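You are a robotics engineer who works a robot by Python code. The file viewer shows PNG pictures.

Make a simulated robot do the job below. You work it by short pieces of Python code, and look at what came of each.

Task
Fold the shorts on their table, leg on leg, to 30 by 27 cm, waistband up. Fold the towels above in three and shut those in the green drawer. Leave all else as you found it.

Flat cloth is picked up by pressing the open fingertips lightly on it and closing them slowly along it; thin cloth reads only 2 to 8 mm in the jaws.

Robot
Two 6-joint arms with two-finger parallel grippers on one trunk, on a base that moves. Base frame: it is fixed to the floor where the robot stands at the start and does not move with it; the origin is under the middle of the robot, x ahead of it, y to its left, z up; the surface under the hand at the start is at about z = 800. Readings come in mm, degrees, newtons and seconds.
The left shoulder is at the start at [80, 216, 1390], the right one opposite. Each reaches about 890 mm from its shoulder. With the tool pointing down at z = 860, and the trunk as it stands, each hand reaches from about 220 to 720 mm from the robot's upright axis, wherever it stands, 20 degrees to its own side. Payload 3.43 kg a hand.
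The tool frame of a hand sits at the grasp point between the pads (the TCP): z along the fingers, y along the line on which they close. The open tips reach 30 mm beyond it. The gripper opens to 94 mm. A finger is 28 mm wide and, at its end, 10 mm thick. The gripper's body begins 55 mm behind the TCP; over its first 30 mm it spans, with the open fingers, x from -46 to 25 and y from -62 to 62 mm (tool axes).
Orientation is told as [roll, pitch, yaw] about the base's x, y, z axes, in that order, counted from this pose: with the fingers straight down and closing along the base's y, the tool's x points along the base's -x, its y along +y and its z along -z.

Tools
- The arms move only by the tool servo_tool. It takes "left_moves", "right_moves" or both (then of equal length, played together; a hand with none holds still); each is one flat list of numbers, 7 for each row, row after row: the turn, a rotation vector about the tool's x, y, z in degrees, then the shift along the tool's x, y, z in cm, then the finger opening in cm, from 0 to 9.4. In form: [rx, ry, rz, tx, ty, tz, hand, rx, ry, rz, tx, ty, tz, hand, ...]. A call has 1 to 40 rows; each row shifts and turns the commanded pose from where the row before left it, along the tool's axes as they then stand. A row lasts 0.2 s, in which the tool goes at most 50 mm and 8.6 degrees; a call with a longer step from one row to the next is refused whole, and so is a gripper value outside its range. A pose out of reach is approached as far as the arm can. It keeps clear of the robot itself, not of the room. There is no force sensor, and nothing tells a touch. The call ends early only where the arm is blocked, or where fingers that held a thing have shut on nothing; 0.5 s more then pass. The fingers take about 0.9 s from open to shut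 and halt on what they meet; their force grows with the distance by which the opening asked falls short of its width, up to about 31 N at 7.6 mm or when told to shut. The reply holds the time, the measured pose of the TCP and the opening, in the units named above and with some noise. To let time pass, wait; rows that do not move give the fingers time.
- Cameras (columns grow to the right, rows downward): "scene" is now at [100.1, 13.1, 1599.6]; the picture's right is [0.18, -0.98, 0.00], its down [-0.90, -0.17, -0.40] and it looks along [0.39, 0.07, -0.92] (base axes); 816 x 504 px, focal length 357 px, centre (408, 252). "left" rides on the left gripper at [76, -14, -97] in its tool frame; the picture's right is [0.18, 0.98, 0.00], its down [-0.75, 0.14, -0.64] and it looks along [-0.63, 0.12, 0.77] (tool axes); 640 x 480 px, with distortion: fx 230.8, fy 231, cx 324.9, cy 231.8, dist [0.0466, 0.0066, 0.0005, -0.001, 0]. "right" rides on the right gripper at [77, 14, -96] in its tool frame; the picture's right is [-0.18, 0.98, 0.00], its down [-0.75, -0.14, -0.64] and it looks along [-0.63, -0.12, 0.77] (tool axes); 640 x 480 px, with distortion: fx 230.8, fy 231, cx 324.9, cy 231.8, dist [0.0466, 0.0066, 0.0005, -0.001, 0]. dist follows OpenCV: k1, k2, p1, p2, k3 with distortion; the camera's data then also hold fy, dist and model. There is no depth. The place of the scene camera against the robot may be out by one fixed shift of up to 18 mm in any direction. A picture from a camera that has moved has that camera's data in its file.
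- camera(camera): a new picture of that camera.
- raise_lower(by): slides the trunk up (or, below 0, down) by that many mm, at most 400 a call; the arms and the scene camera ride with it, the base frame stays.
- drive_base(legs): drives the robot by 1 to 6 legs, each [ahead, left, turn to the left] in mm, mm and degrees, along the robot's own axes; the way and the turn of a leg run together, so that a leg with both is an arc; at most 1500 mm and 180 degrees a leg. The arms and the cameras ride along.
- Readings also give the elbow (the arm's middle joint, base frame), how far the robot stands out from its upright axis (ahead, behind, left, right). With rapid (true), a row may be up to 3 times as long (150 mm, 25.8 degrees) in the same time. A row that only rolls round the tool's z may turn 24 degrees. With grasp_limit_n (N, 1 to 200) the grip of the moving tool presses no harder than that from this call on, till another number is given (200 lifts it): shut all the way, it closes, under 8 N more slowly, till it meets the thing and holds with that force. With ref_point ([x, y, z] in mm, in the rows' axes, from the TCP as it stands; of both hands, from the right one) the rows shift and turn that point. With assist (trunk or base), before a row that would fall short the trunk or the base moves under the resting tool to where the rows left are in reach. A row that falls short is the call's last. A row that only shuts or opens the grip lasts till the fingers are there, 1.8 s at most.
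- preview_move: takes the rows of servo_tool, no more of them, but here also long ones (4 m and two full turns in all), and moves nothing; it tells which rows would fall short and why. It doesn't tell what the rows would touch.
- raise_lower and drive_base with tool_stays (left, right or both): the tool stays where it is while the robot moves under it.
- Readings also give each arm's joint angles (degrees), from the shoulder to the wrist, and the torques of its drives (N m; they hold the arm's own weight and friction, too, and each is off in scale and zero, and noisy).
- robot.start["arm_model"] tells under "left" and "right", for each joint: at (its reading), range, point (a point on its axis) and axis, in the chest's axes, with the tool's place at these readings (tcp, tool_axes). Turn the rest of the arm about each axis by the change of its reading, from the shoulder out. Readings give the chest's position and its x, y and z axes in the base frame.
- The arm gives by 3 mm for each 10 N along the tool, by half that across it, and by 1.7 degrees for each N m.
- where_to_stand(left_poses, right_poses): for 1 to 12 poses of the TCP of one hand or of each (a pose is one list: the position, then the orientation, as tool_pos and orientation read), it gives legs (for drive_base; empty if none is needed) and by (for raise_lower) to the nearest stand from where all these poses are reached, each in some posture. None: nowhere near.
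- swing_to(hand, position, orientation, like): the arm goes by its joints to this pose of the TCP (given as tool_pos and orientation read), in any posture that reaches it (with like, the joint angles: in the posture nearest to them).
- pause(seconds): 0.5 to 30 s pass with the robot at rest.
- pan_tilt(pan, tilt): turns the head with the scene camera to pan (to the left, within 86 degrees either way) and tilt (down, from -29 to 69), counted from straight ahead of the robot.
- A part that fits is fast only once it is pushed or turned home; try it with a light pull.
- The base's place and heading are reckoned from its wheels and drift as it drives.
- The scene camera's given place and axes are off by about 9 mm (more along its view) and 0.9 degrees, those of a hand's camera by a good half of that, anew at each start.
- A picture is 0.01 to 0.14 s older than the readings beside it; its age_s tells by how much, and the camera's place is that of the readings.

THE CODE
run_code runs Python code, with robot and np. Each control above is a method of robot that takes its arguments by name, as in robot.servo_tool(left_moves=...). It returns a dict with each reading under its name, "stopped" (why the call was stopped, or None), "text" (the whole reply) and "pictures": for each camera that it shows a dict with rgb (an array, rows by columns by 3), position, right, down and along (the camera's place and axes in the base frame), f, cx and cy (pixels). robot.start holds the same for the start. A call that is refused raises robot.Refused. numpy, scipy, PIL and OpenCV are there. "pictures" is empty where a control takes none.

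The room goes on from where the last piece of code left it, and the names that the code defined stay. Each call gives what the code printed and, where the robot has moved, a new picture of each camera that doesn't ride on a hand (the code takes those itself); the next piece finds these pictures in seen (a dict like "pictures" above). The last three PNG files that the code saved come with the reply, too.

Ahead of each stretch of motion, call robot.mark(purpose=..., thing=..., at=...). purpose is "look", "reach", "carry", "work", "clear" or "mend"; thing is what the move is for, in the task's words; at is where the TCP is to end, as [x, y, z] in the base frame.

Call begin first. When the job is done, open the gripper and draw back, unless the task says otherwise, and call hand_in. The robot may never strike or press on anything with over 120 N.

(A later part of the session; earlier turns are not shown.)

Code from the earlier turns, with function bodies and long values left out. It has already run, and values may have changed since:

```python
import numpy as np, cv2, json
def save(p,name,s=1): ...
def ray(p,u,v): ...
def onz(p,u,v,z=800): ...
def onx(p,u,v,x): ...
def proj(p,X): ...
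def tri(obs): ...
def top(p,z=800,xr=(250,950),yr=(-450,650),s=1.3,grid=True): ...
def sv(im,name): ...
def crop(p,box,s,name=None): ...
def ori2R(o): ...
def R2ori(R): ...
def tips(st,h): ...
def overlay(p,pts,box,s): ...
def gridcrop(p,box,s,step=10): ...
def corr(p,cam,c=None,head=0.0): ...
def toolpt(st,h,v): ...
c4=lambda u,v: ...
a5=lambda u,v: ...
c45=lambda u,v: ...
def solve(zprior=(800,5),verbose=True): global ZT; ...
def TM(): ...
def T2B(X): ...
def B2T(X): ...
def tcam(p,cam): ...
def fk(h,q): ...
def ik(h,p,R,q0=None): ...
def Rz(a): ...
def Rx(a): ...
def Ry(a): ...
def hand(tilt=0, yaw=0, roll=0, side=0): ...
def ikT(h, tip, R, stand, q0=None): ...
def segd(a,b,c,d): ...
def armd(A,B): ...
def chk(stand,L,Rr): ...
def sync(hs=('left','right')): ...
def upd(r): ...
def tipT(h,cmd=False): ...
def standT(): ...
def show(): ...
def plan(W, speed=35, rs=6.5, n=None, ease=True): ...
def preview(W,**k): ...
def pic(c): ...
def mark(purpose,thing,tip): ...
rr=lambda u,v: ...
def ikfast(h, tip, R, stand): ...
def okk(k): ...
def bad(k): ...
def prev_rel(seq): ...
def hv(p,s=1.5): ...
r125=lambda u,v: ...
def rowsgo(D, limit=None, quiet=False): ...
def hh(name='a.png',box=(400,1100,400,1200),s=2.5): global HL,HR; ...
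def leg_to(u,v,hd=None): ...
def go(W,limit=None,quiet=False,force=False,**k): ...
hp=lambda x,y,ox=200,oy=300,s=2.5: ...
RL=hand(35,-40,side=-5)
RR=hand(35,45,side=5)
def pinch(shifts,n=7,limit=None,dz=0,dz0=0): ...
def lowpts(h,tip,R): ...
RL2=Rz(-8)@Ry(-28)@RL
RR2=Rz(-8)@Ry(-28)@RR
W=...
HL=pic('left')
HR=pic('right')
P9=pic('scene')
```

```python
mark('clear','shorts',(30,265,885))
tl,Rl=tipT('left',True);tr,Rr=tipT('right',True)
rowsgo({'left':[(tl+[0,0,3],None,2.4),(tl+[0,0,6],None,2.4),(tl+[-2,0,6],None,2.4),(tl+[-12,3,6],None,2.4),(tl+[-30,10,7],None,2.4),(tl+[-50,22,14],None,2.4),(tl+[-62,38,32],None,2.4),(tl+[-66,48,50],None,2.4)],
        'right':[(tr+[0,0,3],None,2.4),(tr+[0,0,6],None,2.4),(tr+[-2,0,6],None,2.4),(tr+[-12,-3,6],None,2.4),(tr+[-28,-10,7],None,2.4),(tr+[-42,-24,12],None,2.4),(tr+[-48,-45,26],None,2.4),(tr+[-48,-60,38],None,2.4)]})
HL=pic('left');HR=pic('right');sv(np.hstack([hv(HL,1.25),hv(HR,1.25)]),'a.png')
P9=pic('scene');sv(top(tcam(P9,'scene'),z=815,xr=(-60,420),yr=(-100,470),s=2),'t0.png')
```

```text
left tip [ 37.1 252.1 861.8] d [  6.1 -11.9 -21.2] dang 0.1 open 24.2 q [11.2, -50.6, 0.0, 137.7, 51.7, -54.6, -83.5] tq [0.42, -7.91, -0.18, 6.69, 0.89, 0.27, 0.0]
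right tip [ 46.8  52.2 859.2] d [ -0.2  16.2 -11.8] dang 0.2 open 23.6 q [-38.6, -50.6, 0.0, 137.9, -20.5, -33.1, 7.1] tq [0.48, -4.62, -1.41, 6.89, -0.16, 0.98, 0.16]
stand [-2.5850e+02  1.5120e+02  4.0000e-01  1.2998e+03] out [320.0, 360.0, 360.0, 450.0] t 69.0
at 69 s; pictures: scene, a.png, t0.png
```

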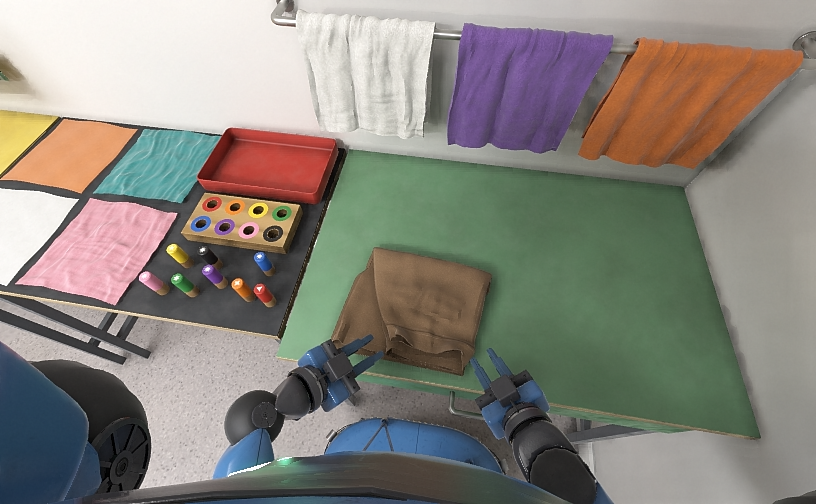

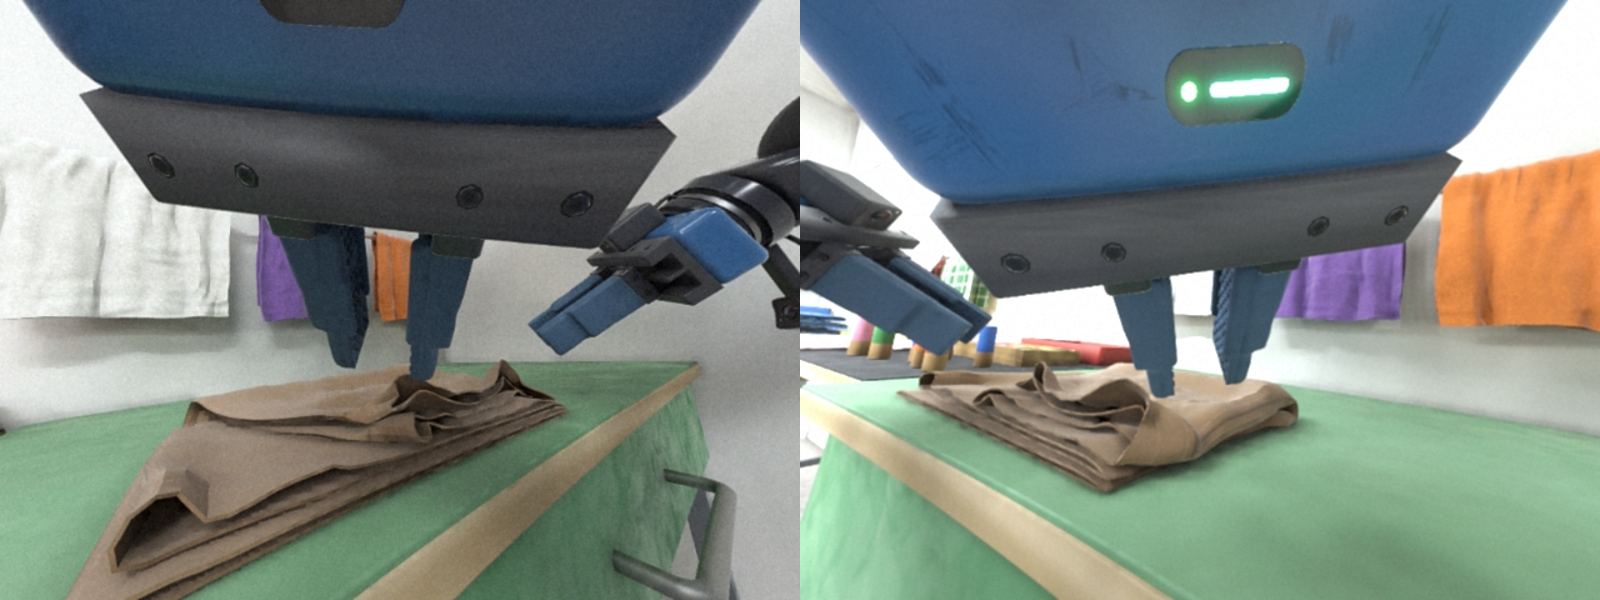

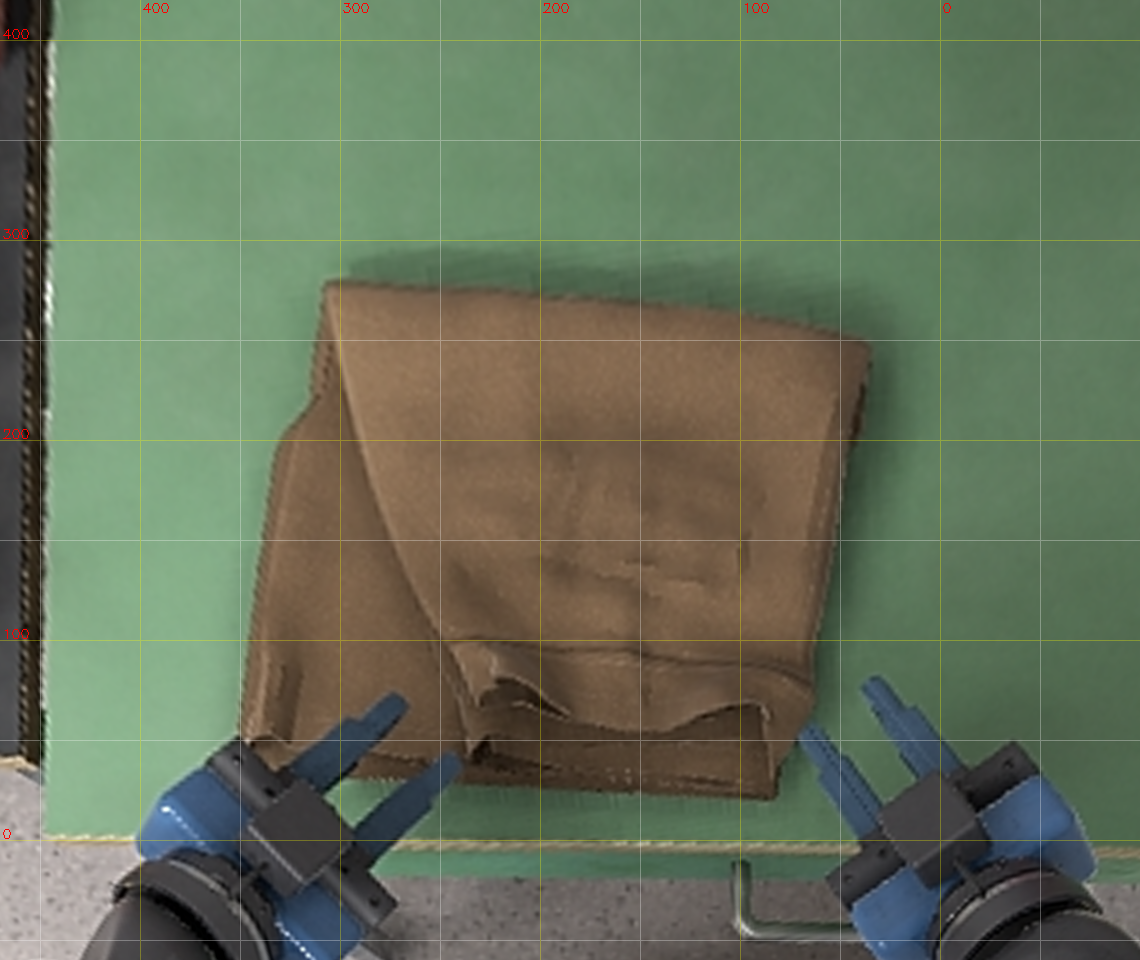

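```python
sync()
def measure(P,z,xr,yr,fn,s=2):
    im=top(tcam(P,'scene'),z=z,xr=xr,yr=yr,s=s,grid=False);m=fn(im.astype(int)).astype(np.uint8)
    m=cv2.morphologyEx(m,cv2.MORPH_OPEN,np.ones((5,5)))
    c=max(cv2.findContours(m,cv2.RETR_EXTERNAL,cv2.CHAIN_APPROX_NONE)[0],key=cv2.contourArea)
    (cx,cy),(w,h),a=cv2.minAreaRect(c);pts=c[:,0]
    print('min rect',round(w/s),round(h/s),'angle',round(a,1),'fill',round(cv2.contourArea(c)/w/h,2),'u',xr[1]-pts[:,1].max()/s,xr[1]-pts[:,1].min()/s,'v',yr[1]-pts[:,0].max()/s,yr[1]-pts[:,0].min()/s)
    cv2.polylines(im,[cv2.boxPoints(((cx,cy),(w,h),a)).astype(np.int32)],True,(255,255,0),1);return im
brown=lambda a:(a[...,0]>a[...,1]+6)&(a[...,0]>a[...,2]+12)
sv(measure(P9,812,(8,400),(-50,440),brown),'t0.png')
sv(np.vstack([hv(HL,4)[1050:1650,500:2100],hv(HR,4)[1050:1650,200:1800]]),'a.png')
```

```text
min rect 295 252 angle 5.6 fill 0.89 u 22.5 280.5 v 36.0 350.5
at 69 s; pictures: t0.png, a.png
```

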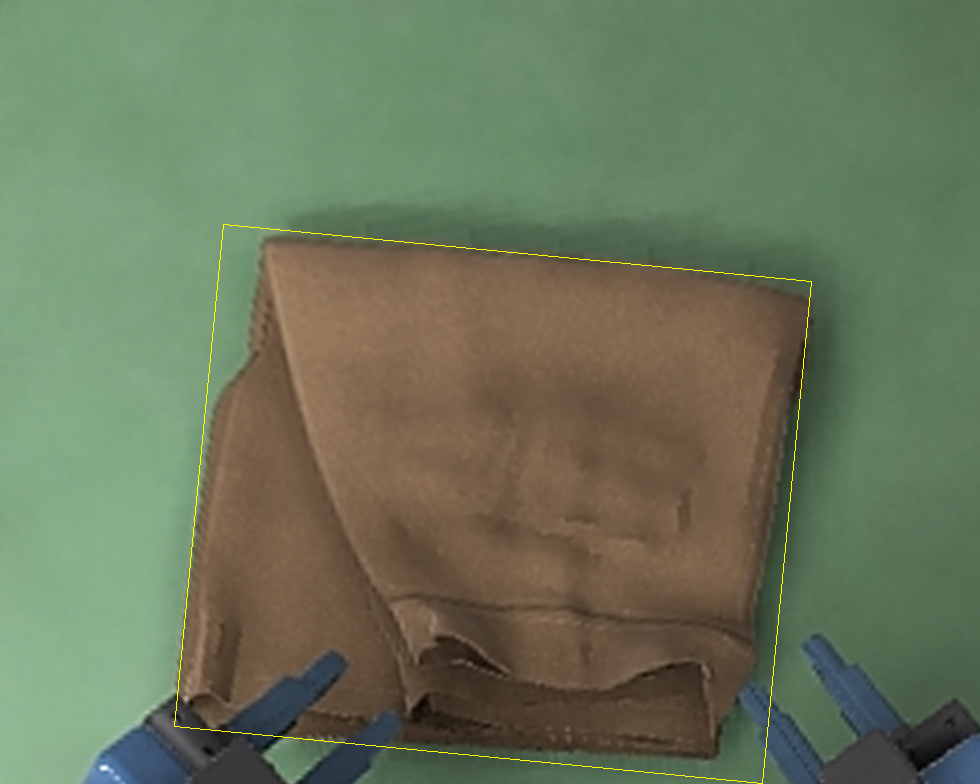

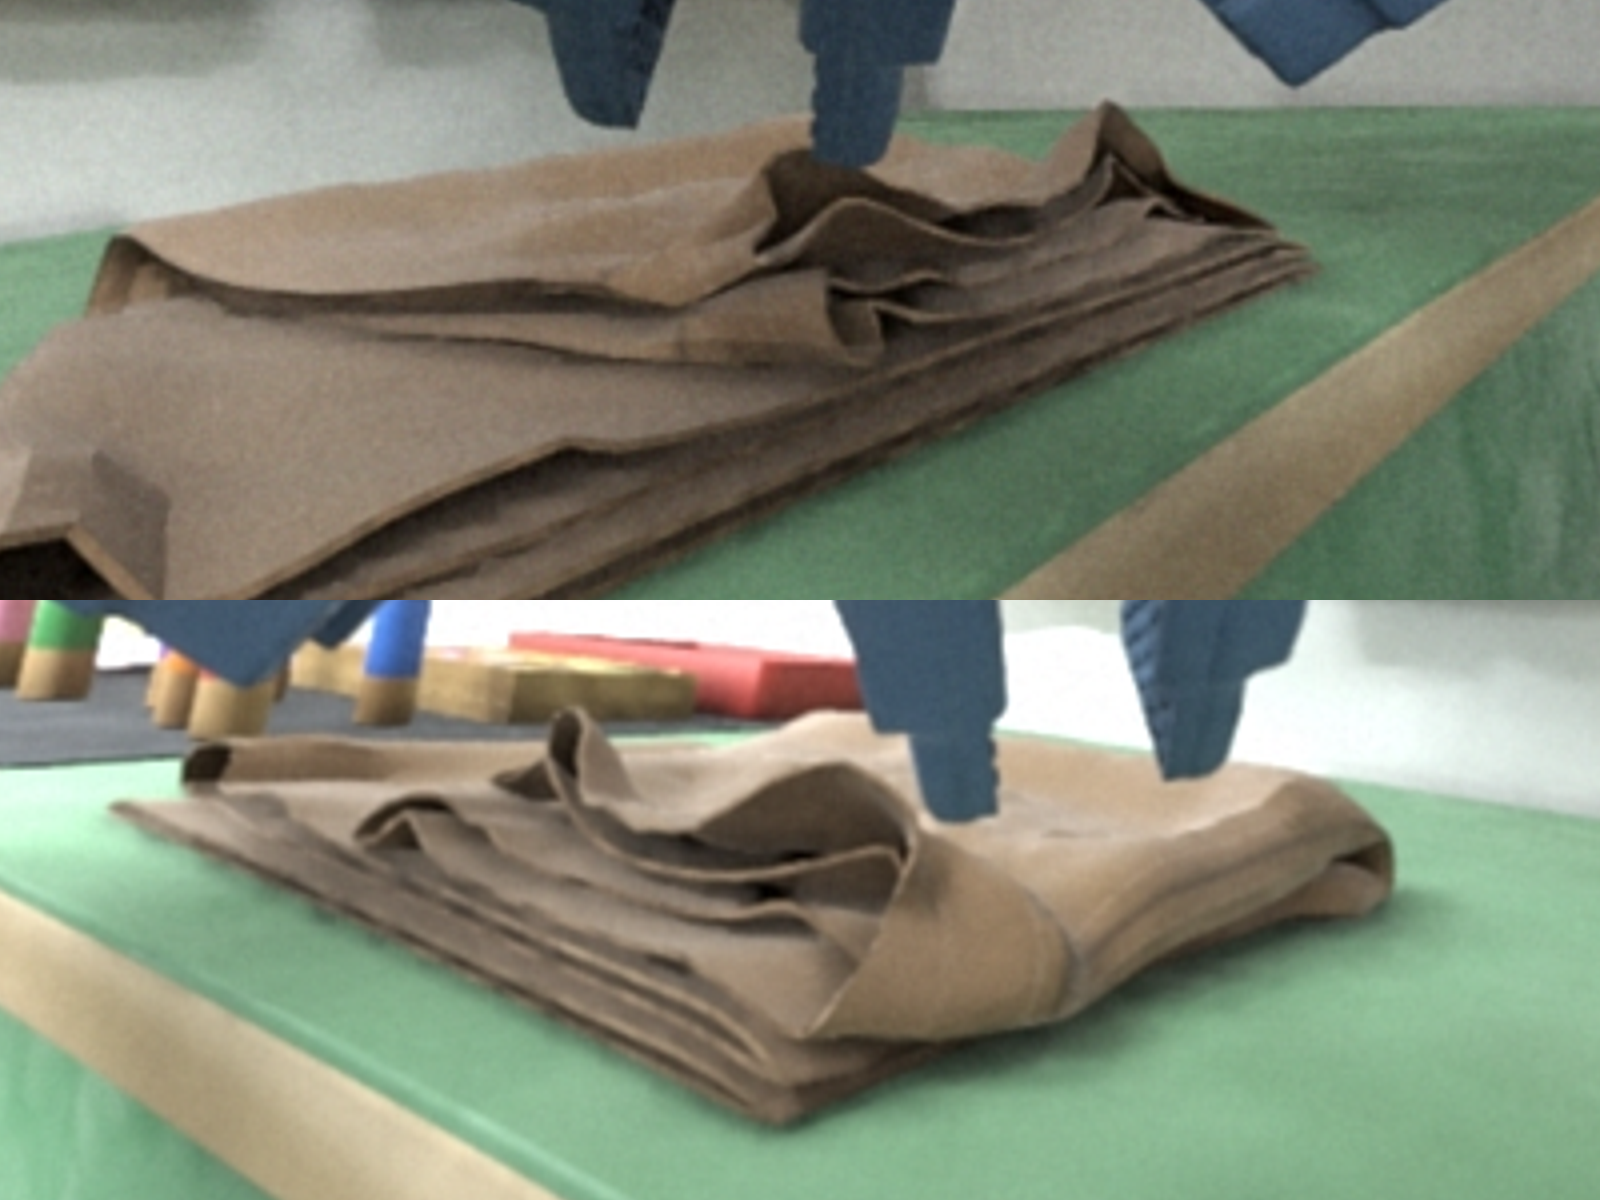

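```python
mark('work','smooth the waistband',(66,232,829))
A=hand(35,-80);B=hand(35,80)
W={'left':[((62,215,878),hand(40,-68),0),((70,188,852),A,0),((70,187,830),None),((68,208,828),None),((66,232,828),None),((68,252,870),None)],
   'right':[((56,88,878),hand(40,62),0),((61,116,852),B,0),((61,117,830),None),((58,98,828),None),((55,78,828),None),((58,55,870),None)]}
go(W,speed=16,rs=7)
HL=pic('left');HR=pic('right');sv(np.hstack([hv(HL,1.25),hv(HR,1.25)]),'a.png')
P9=pic('scene');sv(measure(P9,812,(8,400),(-50,440),brown),'t0.png')
```

```text
left tip [ 67.8 251.6 869.6] d [-0.2 -0.4 -0.4] dang 0.2 open 0.0 q [5.5, -17.6, 0.0, 136.1, 37.6, -110.6, -69.7] tq [-0.03, -0.18, 0.19, 6.0, 0.69, 0.29, -0.08]
right tip [ 57.3  54.1 869.9] d [-0.7 -0.9 -0.1] dang 0.2 open 0.0 q [2.5, -19.7, 0.0, 137.8, 36.6, -108.5, -67.3] tq [0.82, 3.03, -1.39, 5.72, 0.73, 0.2, 0.17]
stand [-2.5860e+02  1.5110e+02  4.0000e-01  1.2998e+03] out [370.0, 360.0, 360.0, 340.0] t 72.7
min rect 296 254 angle 5.4 fill 0.82 u 22.0 281.5 v 36.5 352.5
at 73 s; pictures: scene, a.png, t0.png
```

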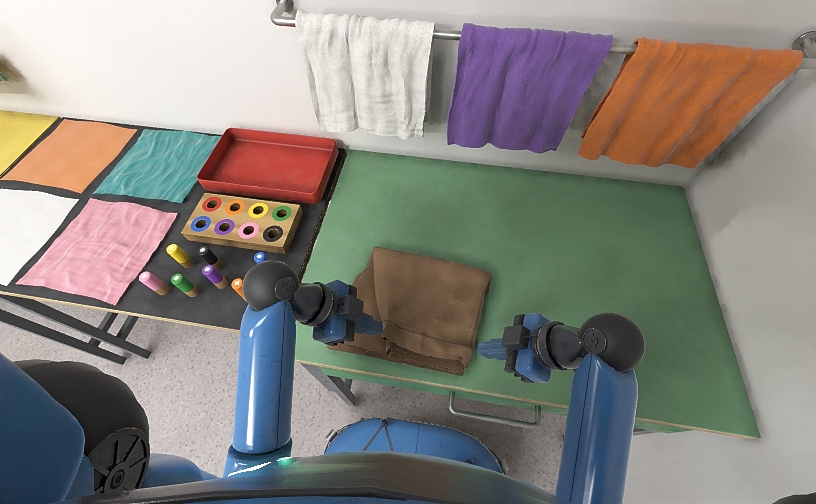

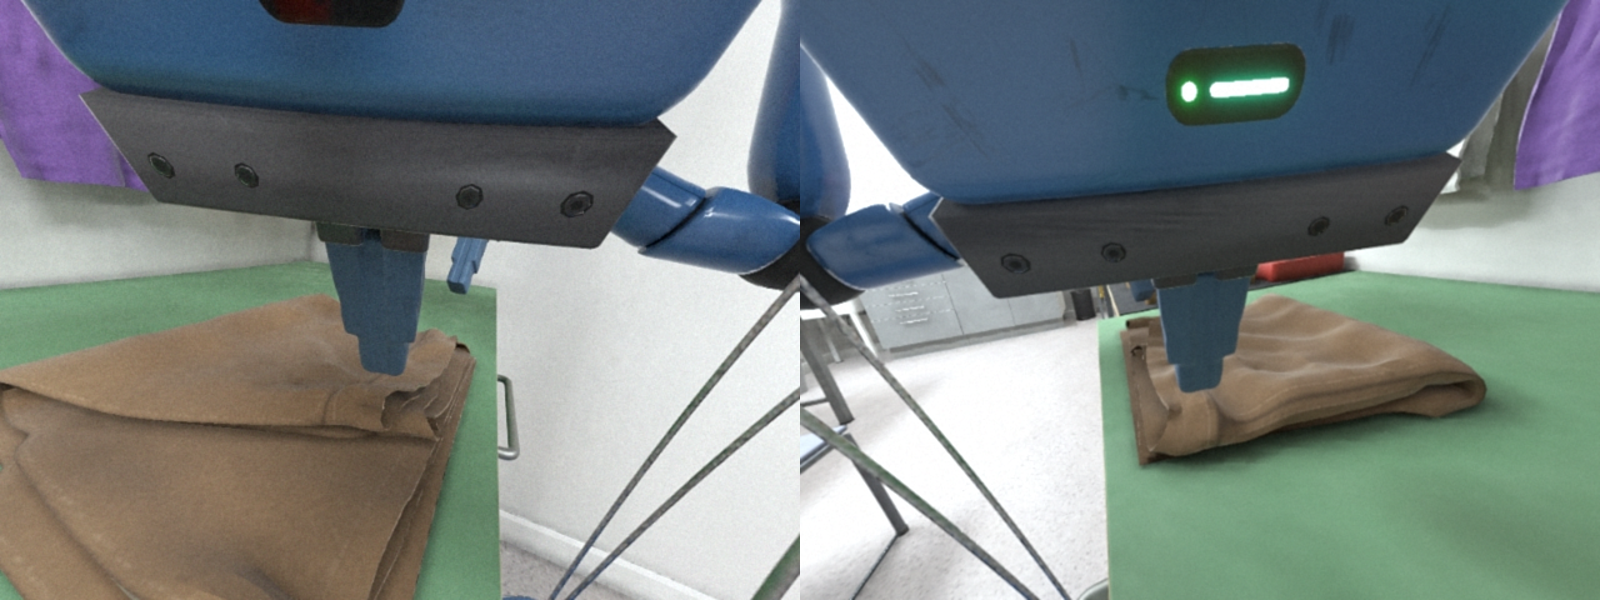

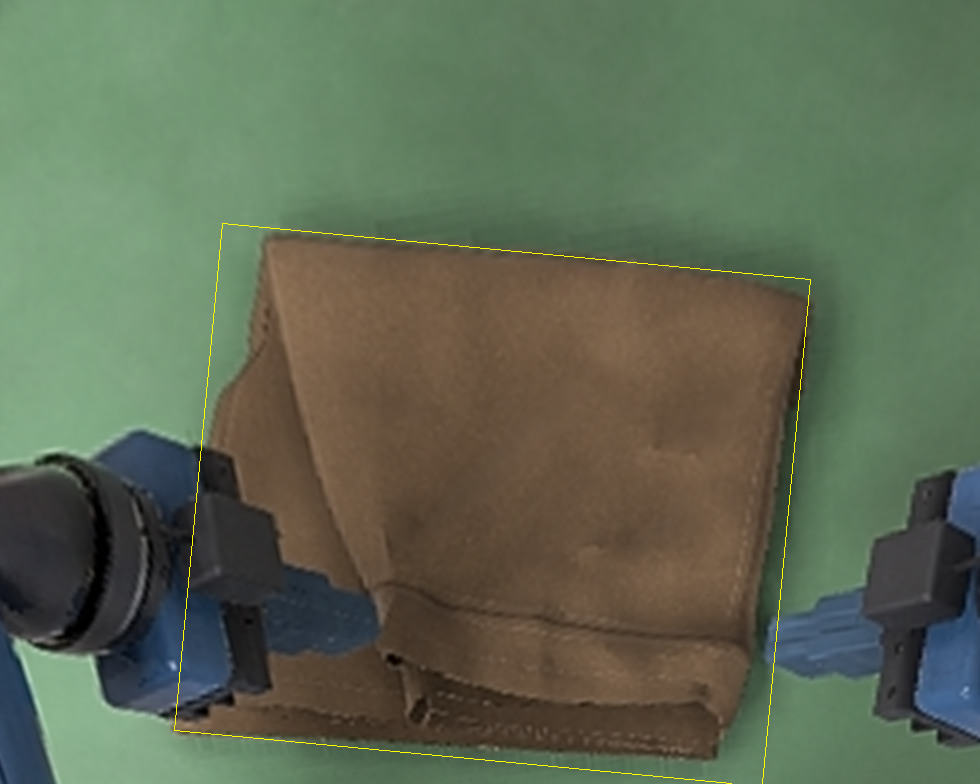

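```python
mark('reach','purple towel, lower corners',(440,225,950))
st=(-262,50,0,1300)
chk(st,((535,150,945),hand(88,-50)),((535,-55,945),hand(88,50)))
W={'left':[((190,290,925),hand(55,-62),3.0),((385,325,955),hand(85,-48),5.5)],'right':[((190,15,925),hand(55,62),3.0),((385,-28,955),hand(85,48),5.5)]}
go(W,quiet=True)
upd(robot.drive_base(legs=[leg_to(-262,50,0)]));sync();show()
HLa=pic('left');HRa=pic('right')
go({'left':[((455,218,950),hand(88,-48),5.5)],'right':[((455,-120,950),hand(88,48),5.5)]})
HLb=pic('left');HRb=pic('right');P10=pic('scene')
sv(np.hstack([hv(HLa,1.25),hv(HRa,1.25)]),'a.png');sv(np.hstack([hv(HLb,1.25),hv(HRb,1.25)]),'b.png')
sv(top(tcam(P10,'scene'),z=800,xr=(-60,640),yr=(-500,550)),'t0.png')
```

```text
left q [   6.   41.   38.   95.  -57. -102.] err 0.0 elb [  82.  296. 1051.] wr [384. 330. 953.]
   right q [   7.   41.   38.   95.  -57. -102.] err 0.0 elb [  82. -198. 1052.] wr [ 384. -235.  953.]
   arm gap 251
left tip [382.4 215.9 954.1] d [0. 0. 0.] dang 0.0 open 56.1 q [18.4, 11.7, 0.0, 88.8, 80.4, -68.2, -76.6] tq [0.34, 9.93, 0.15, 7.08, 1.16, 0.26, -0.05]
right tip [ 379.8 -137.5  954.3] d [0. 0. 0.] dang 0.0 open 55.8 q [18.5, 11.1, 0.0, 89.9, 79.7, -67.7, -75.9] tq [0.62, 13.26, -1.32, 6.68, 1.15, 0.34, 0.13]
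stand [-2.6580e+02  4.1900e+01  1.0000e-01  1.2998e+03] out [670.0, 370.0, 410.0, 410.0] t 77.6
left tip [454.9 218.1 950.7] d [-0.1  0.1  0.7] dang 0.3 open 56.1 q [15.9, 23.5, 0.0, 69.2, 86.1, -64.1, -85.9] tq [0.33, 13.02, -0.1, 7.29, 1.12, 0.15, 0.06]
right tip [ 454.3 -119.3  950.2] d [-0.7  0.7  0.2] dang 0.4 open 55.8 q [14.0, 22.9, 0.0, 70.1, 85.9, -62.5, -85.3] tq [1.09, 16.29, -1.38, 7.12, 1.03, 0.23, 0.19]
stand [-2.6580e+02  4.2200e+01  1.0000e-01  1.2998e+03] out [740.0, 370.0, 410.0, 390.0] t 79.0
at 79 s; pictures: scene, a.png, b.png, t0.png
```

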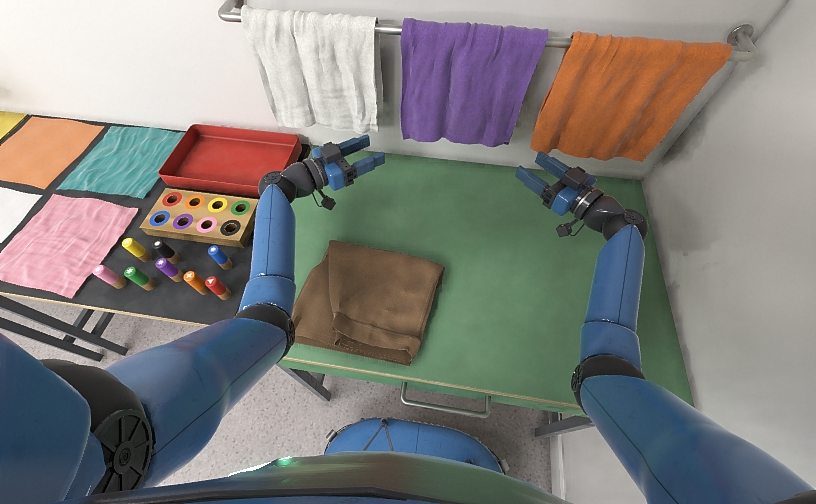

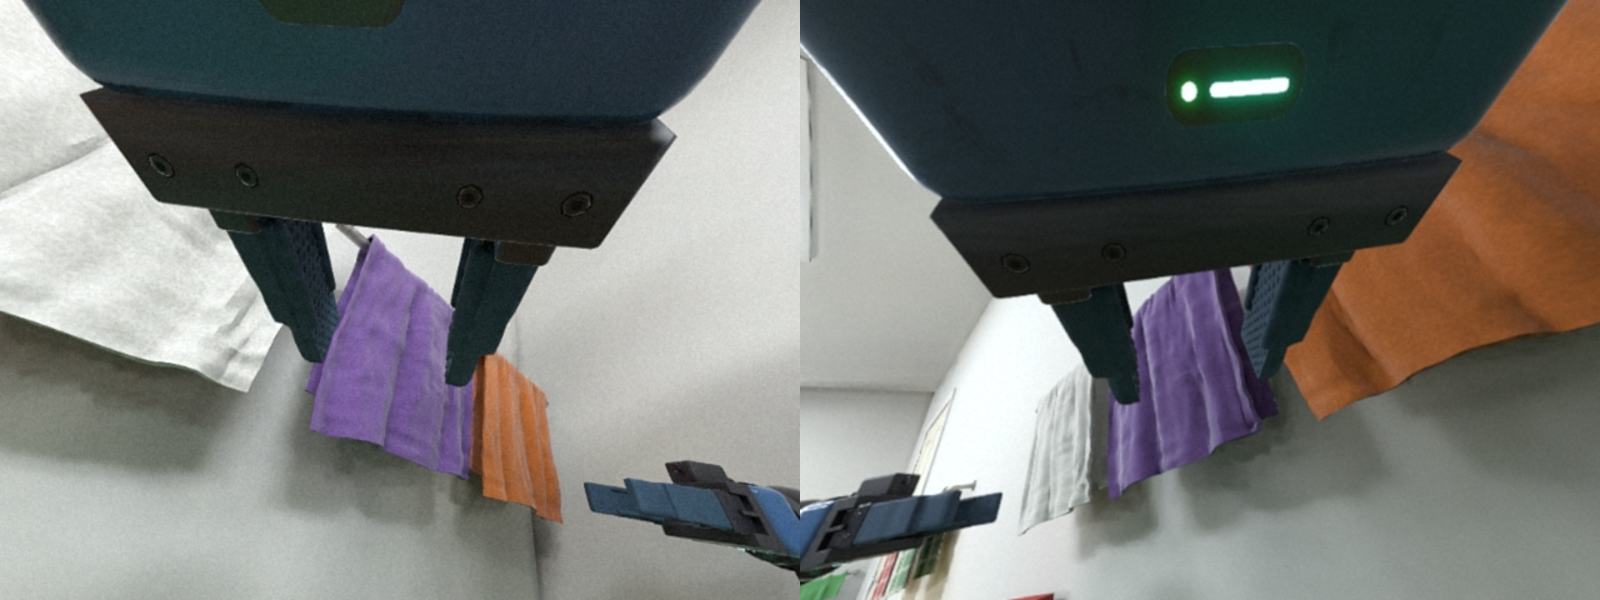

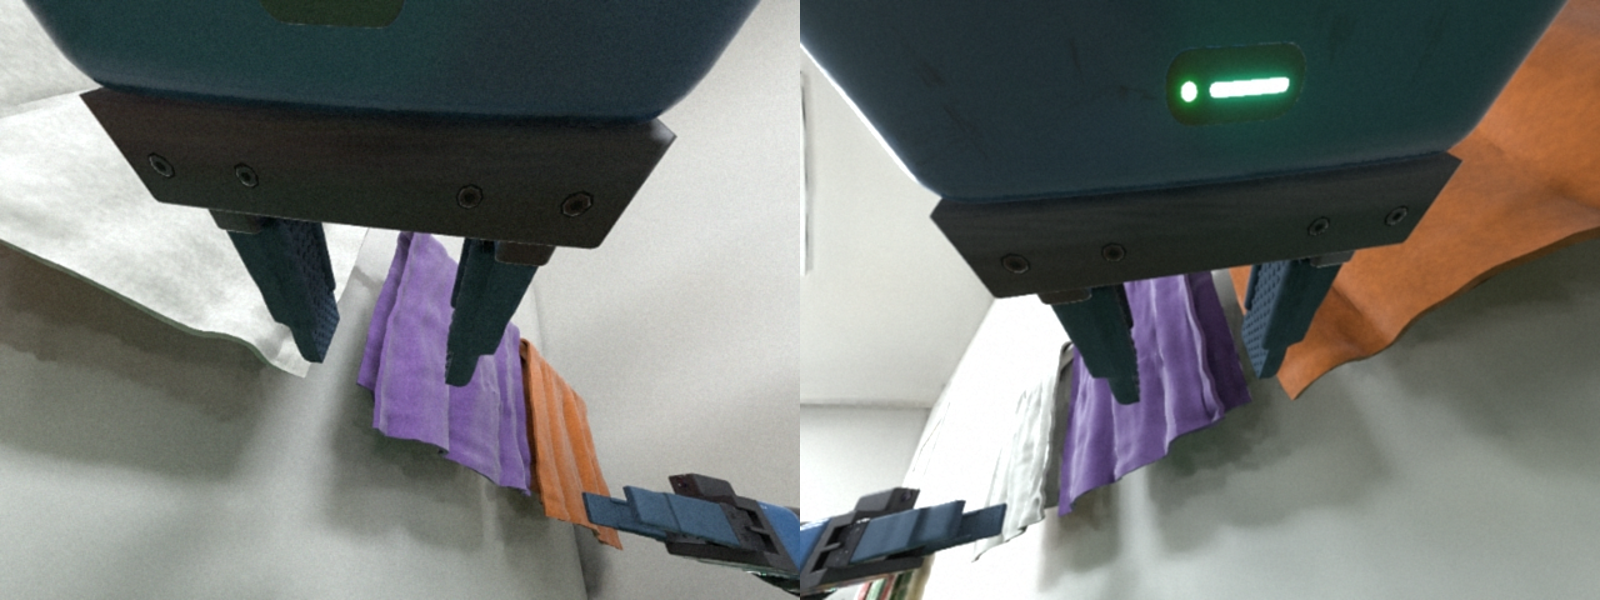

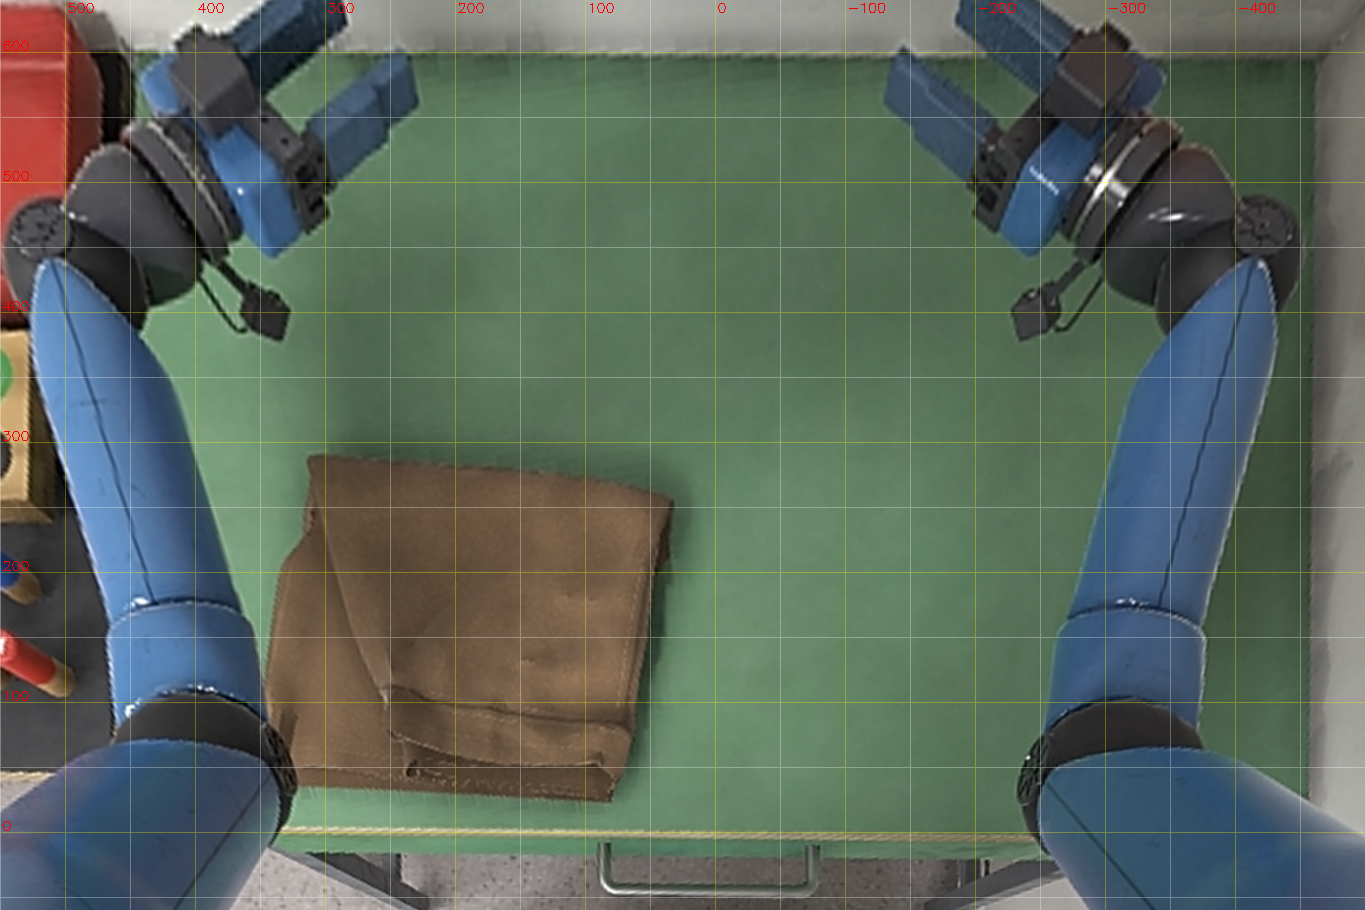

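```python
def rz(p,cx,cy,w=100,h=100,s=4,gam=0.75):
    # zoom of the upright (rotated) hand picture around (cx,cy) in upright pixels, with ticks
    q={'rgb':np.ascontiguousarray((255*(p['rgb'][::-1,::-1]/255.)**gam).astype(np.uint8))}
    return gridcrop(q,(int(cx-w/2),int(cy-h/2),int(cx+w/2),int(cy+h/2)),s,step=10)
up=lambda x,y:(640-x,480-y)
sv(np.vstack([np.hstack([rz(HLa,250,325,s=7.5,h=80),rz(HLb,298,325,s=7.5,h=80)]),np.hstack([rz(HRa,375,330,s=7.5,h=80),rz(HRb,350,320,s=7.5,h=80)])]),'a.png')
sv(gridcrop(P10,(350,90,560,170),7),'b.png')
```

```text
at 79 s; pictures: a.png, b.png
```

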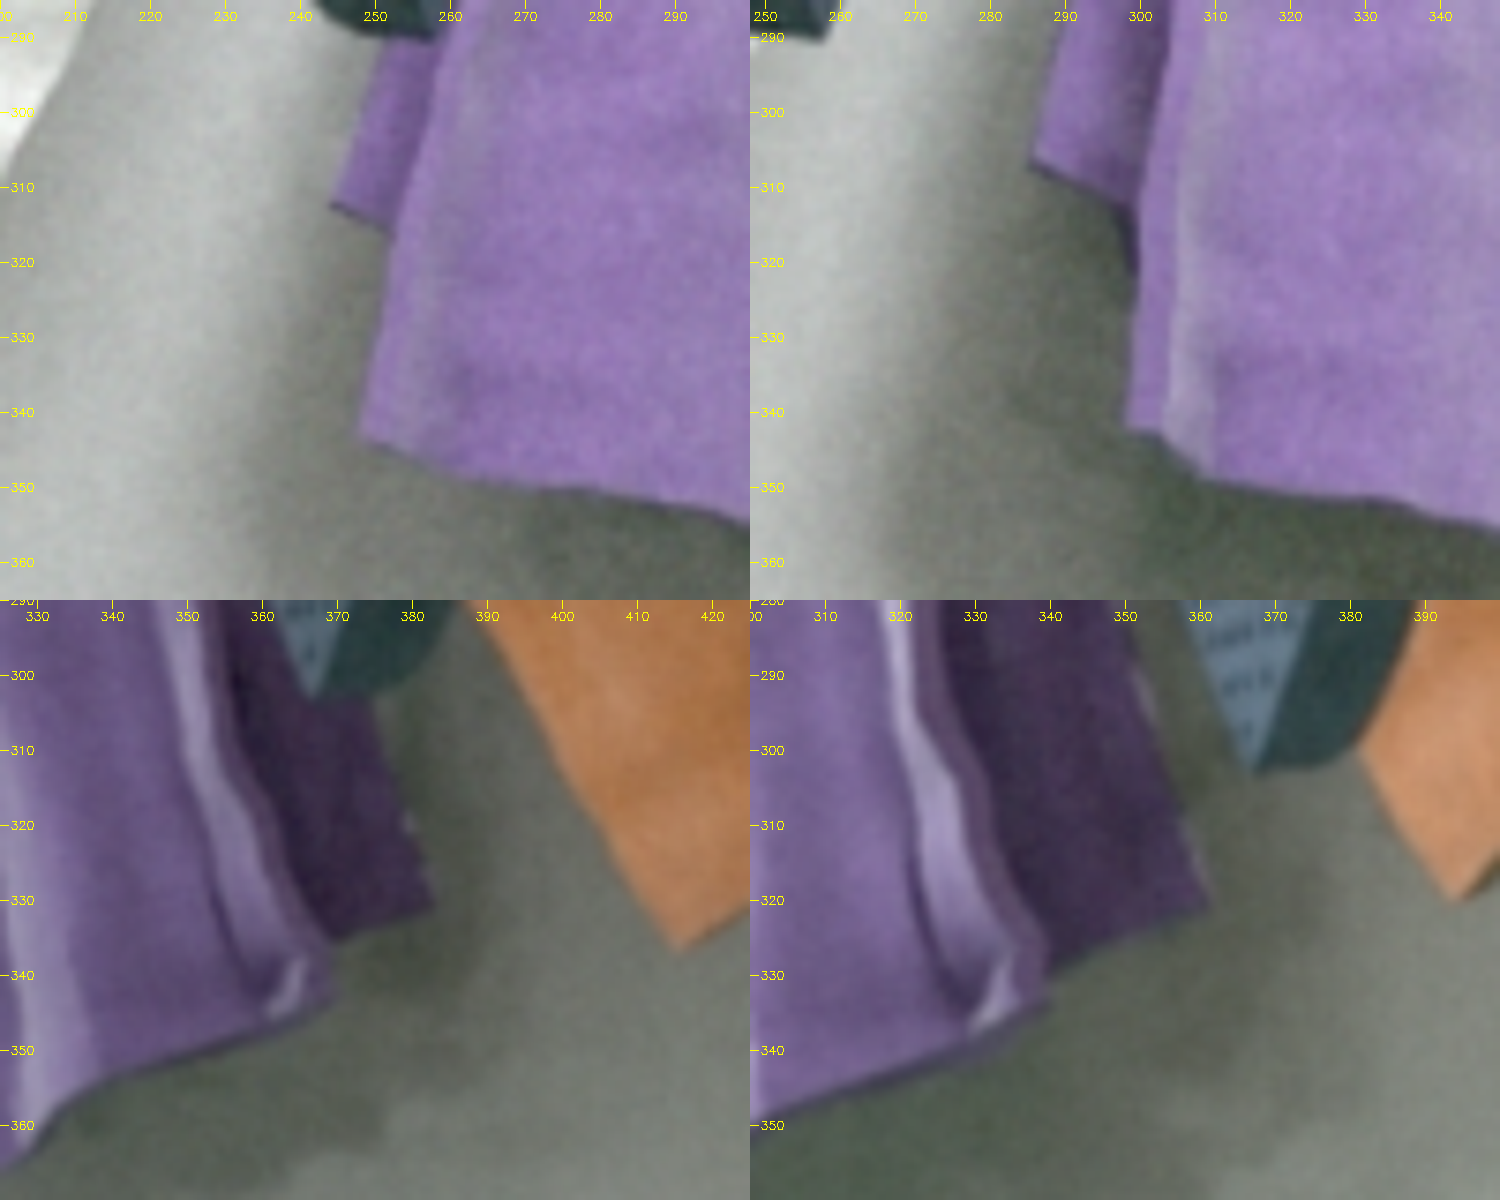

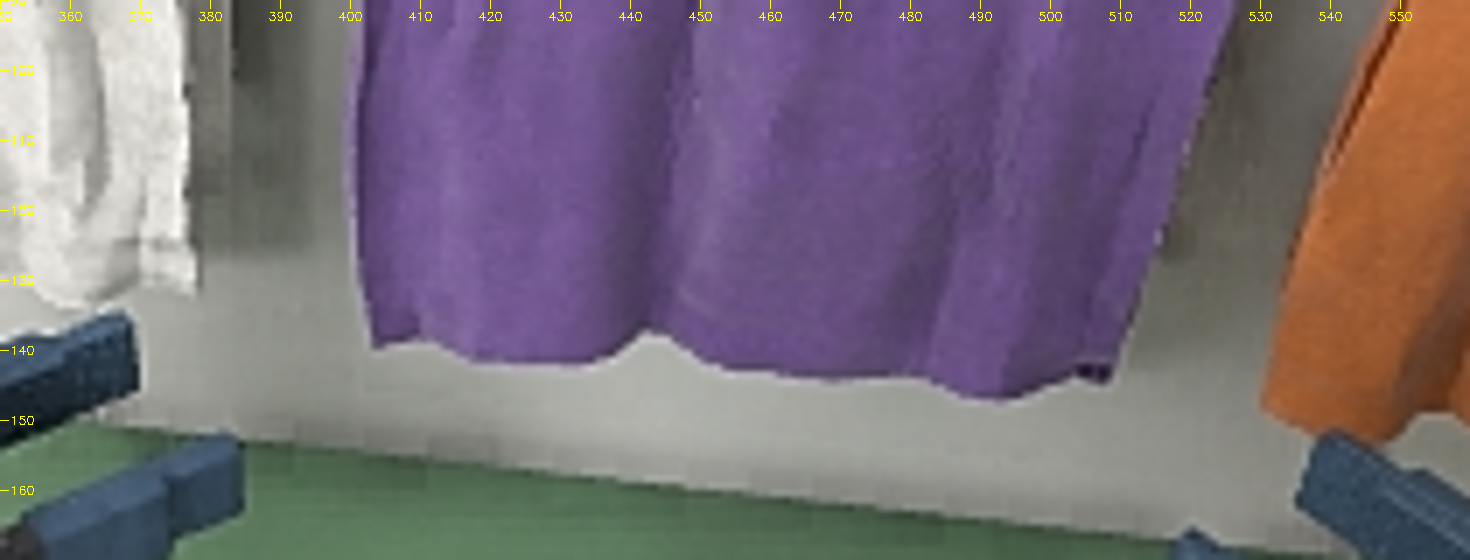

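```python
la,lb,ra,rb=tcam(HLa,'left'),tcam(HLb,'left'),tcam(HRa,'right'),tcam(HRb,'right');Q=tcam(P10,'scene')
def T3(*obs):
    X,e=tri([(p,*(up(u,v) if 'dist' in p else (u,v))) for p,u,v in obs]);print(X.round(1),[x.tolist() for x in e]);return X
print('front L');T3((la,248,343),(lb,298,342));T3((la,248,343),(lb,298,342),(Q,403.2,139.8),(ra,247.5,400),(rb,208,412))
print('back L');T3((la,244,312.5),(lb,285,306.5))
print('front R');T3((ra,369,344),(rb,340,334));T3((ra,369,344),(rb,340,334),(Q,508.5,144.6),(lb,424,396))
print('back R');T3((ra,383,331),(rb,361.5,321))
print('orange L');T3((ra,415.5,337),(rb,394,320.5),(Q,530,148))
print('white R');T3((la,199,314),(lb,245,302),(Q,378,132))
```

```text
front L
[514.1 166.3 934.7] [[-0.0, -0.0], [0.0, 0.0]]
[511.5 167.  933.5] [[-0.4, -1.0], [-1.2, -1.0], [-0.6, -1.0], [-0.5, 0.4], [1.1, -1.0]]
back L
[542.2 168.7 969.2] [[0.1, 0.3], [-0.1, -0.3]]
front R
[524.9 -72.1 945.7] [[-0.3, 0.6], [0.4, -0.7]]
[515.8 -78.5 944.4] [[-0.6, 1.3], [1.8, 1.3], [-0.3, -0.3], [-0.3, -2.5]]
back R
[562.9 -74.  961.4] [[-0.2, 0.3], [0.2, -0.3]]
orange L
[ 519.6 -129.   935.4] [[-1.1, 0.6], [0.1, 0.9], [-0.7, 0.3]]
white R
[513.8 225.  943.6] [[0.5, 0.9], [0.6, 0.4], [0.5, 0.4]]
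at 79 s; pictures: none, as the robot has not moved
```

```python
mark('reach','purple towel, lower corners',(527,145,947))
go({'left':[((492,184,947),hand(88,-48),4.6),((527,145,947),None,4.6)],'right':[((492,-92,957),hand(88,48),4.6),((528,-53,957),None,4.6)]},speed=18)
hh(box=(300,1200,400,1200))
P=pic('scene');sv(gridcrop(P,(350,90,560,190),7),'b.png')
```

```text
left tip [527.2 145.6 947. ] d [ 0.2  0.6 -0. ] dang 0.4 open 46.2 q [6.7, 35.9, 0.0, 47.9, 91.7, -54.7, -96.1] tq [0.26, 16.28, 0.03, 7.04, 1.06, -0.15, 0.02]
right tip [527.4 -53.  956.8] d [-0.6 -0.  -0.2] dang 0.2 open 45.9 q [5.5, 35.5, 0.0, 50.0, 90.8, -53.8, -94.2] tq [1.09, 19.96, -1.47, 6.98, 1.02, -0.14, 0.13]
stand [-2.6570e+02  4.2200e+01  1.0000e-01  1.2998e+03] out [810.0, 370.0, 380.0, 360.0] t 81.6
at 82 s; pictures: scene, a.png, b.png
```

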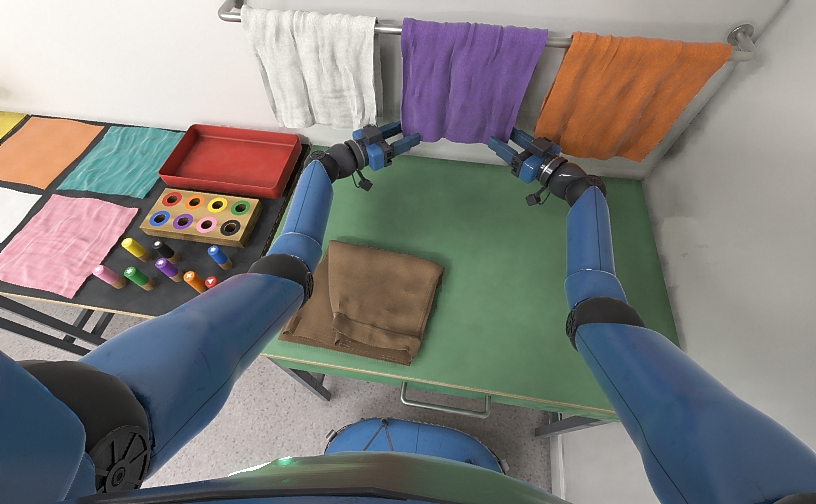

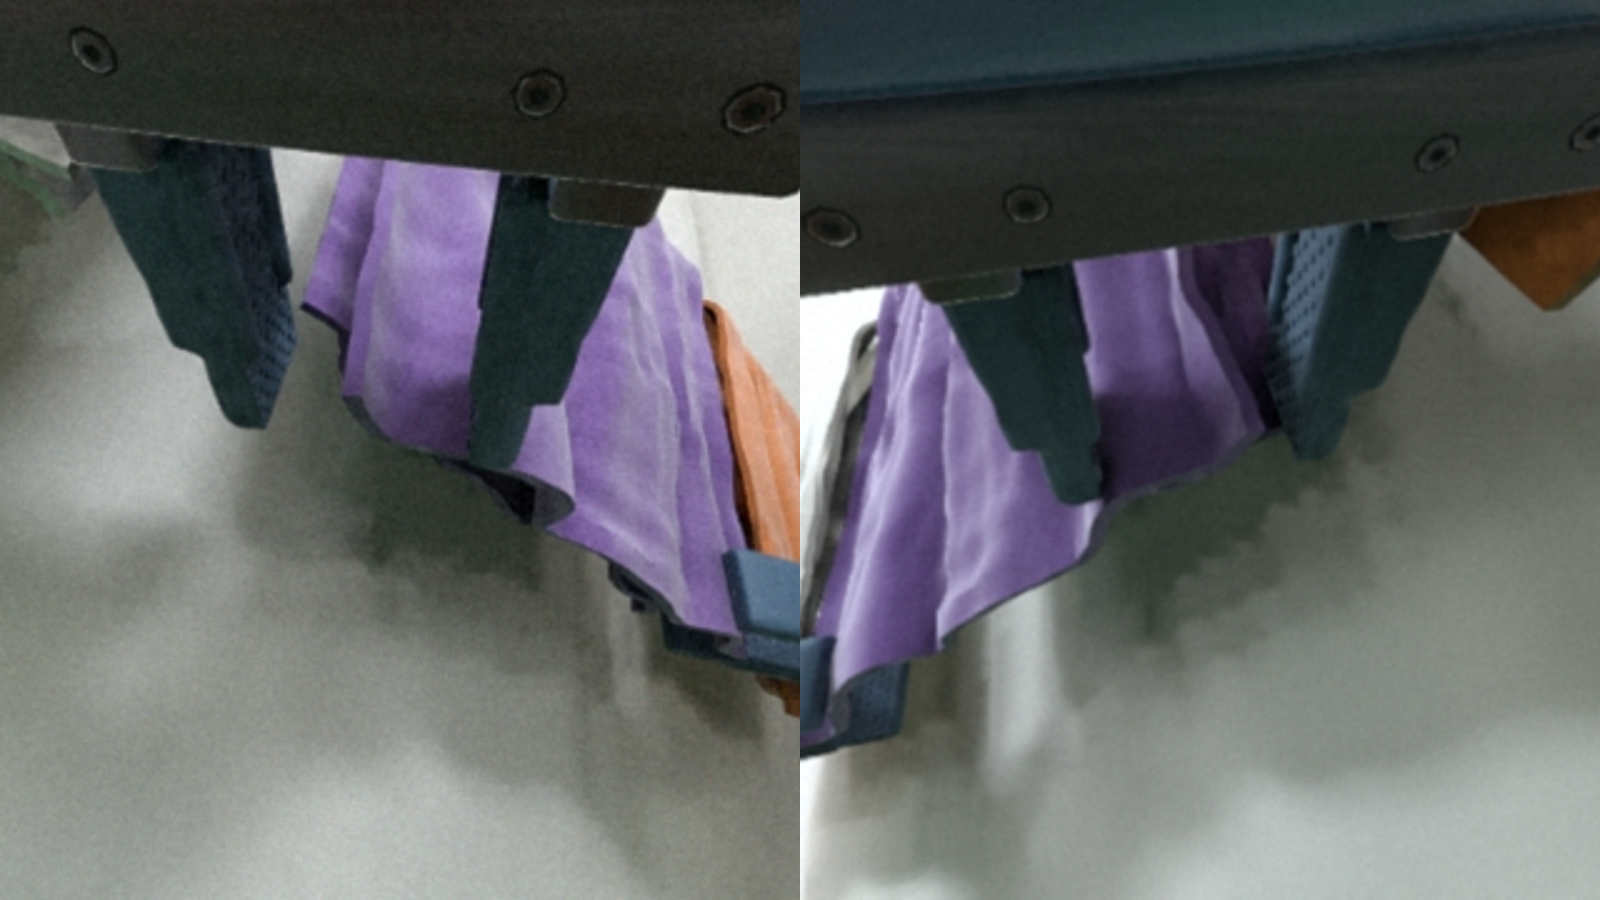

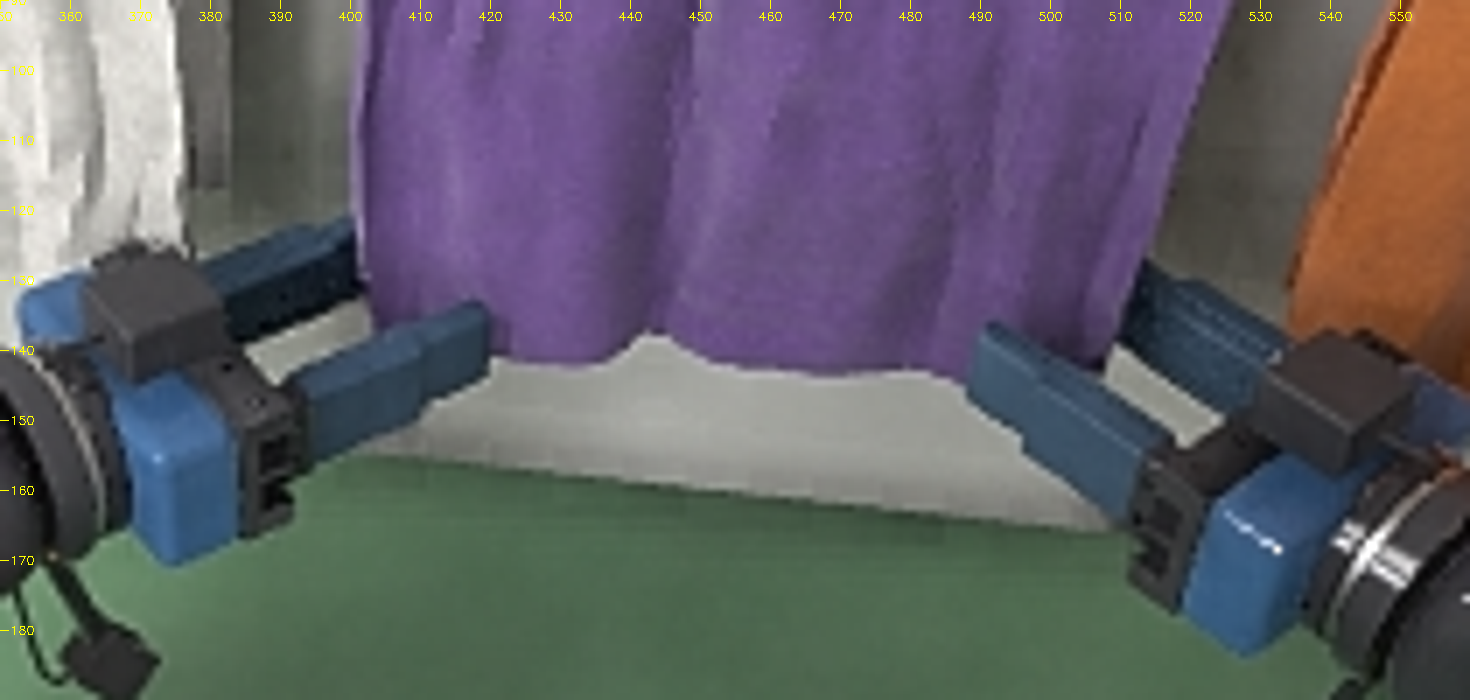

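```python
mark('reach','purple towel, lower corners',(520,132,947))
cL=np.array([.743,.669,0]);fL=np.array([.669,-.743,0]);cR=np.array([.743,-.669,0]);fR=np.array([.669,.743,0])
pinch({'left':-13*cL+4*fL,'right':-13*cR+8*fR},n=4)
hh(box=(300,1200,400,1200))
```

```text
left tip [520.2 133.8 947.1] d [0.2 0.5 0.1] dang 0.4 open 7.1 q [5.5, 33.8, 0.0, 51.4, 91.0, -53.5, -94.8] tq [0.62, 16.61, -0.08, 6.62, 1.08, -0.14, -0.02]
right tip [523.1 -38.2 957.6] d [-0.6  0.1  0.6] dang 0.2 open 7.1 q [4.0, 34.1, 0.0, 52.8, 89.8, -52.3, -92.4] tq [0.91, 19.67, -1.35, 6.57, 1.0, -0.09, 0.12]
stand [-2.6570e+02  4.2200e+01  1.0000e-01  1.2998e+03] out [800.0, 370.0, 380.0, 360.0] t 83.4
at 84 s; pictures: scene, a.png
```

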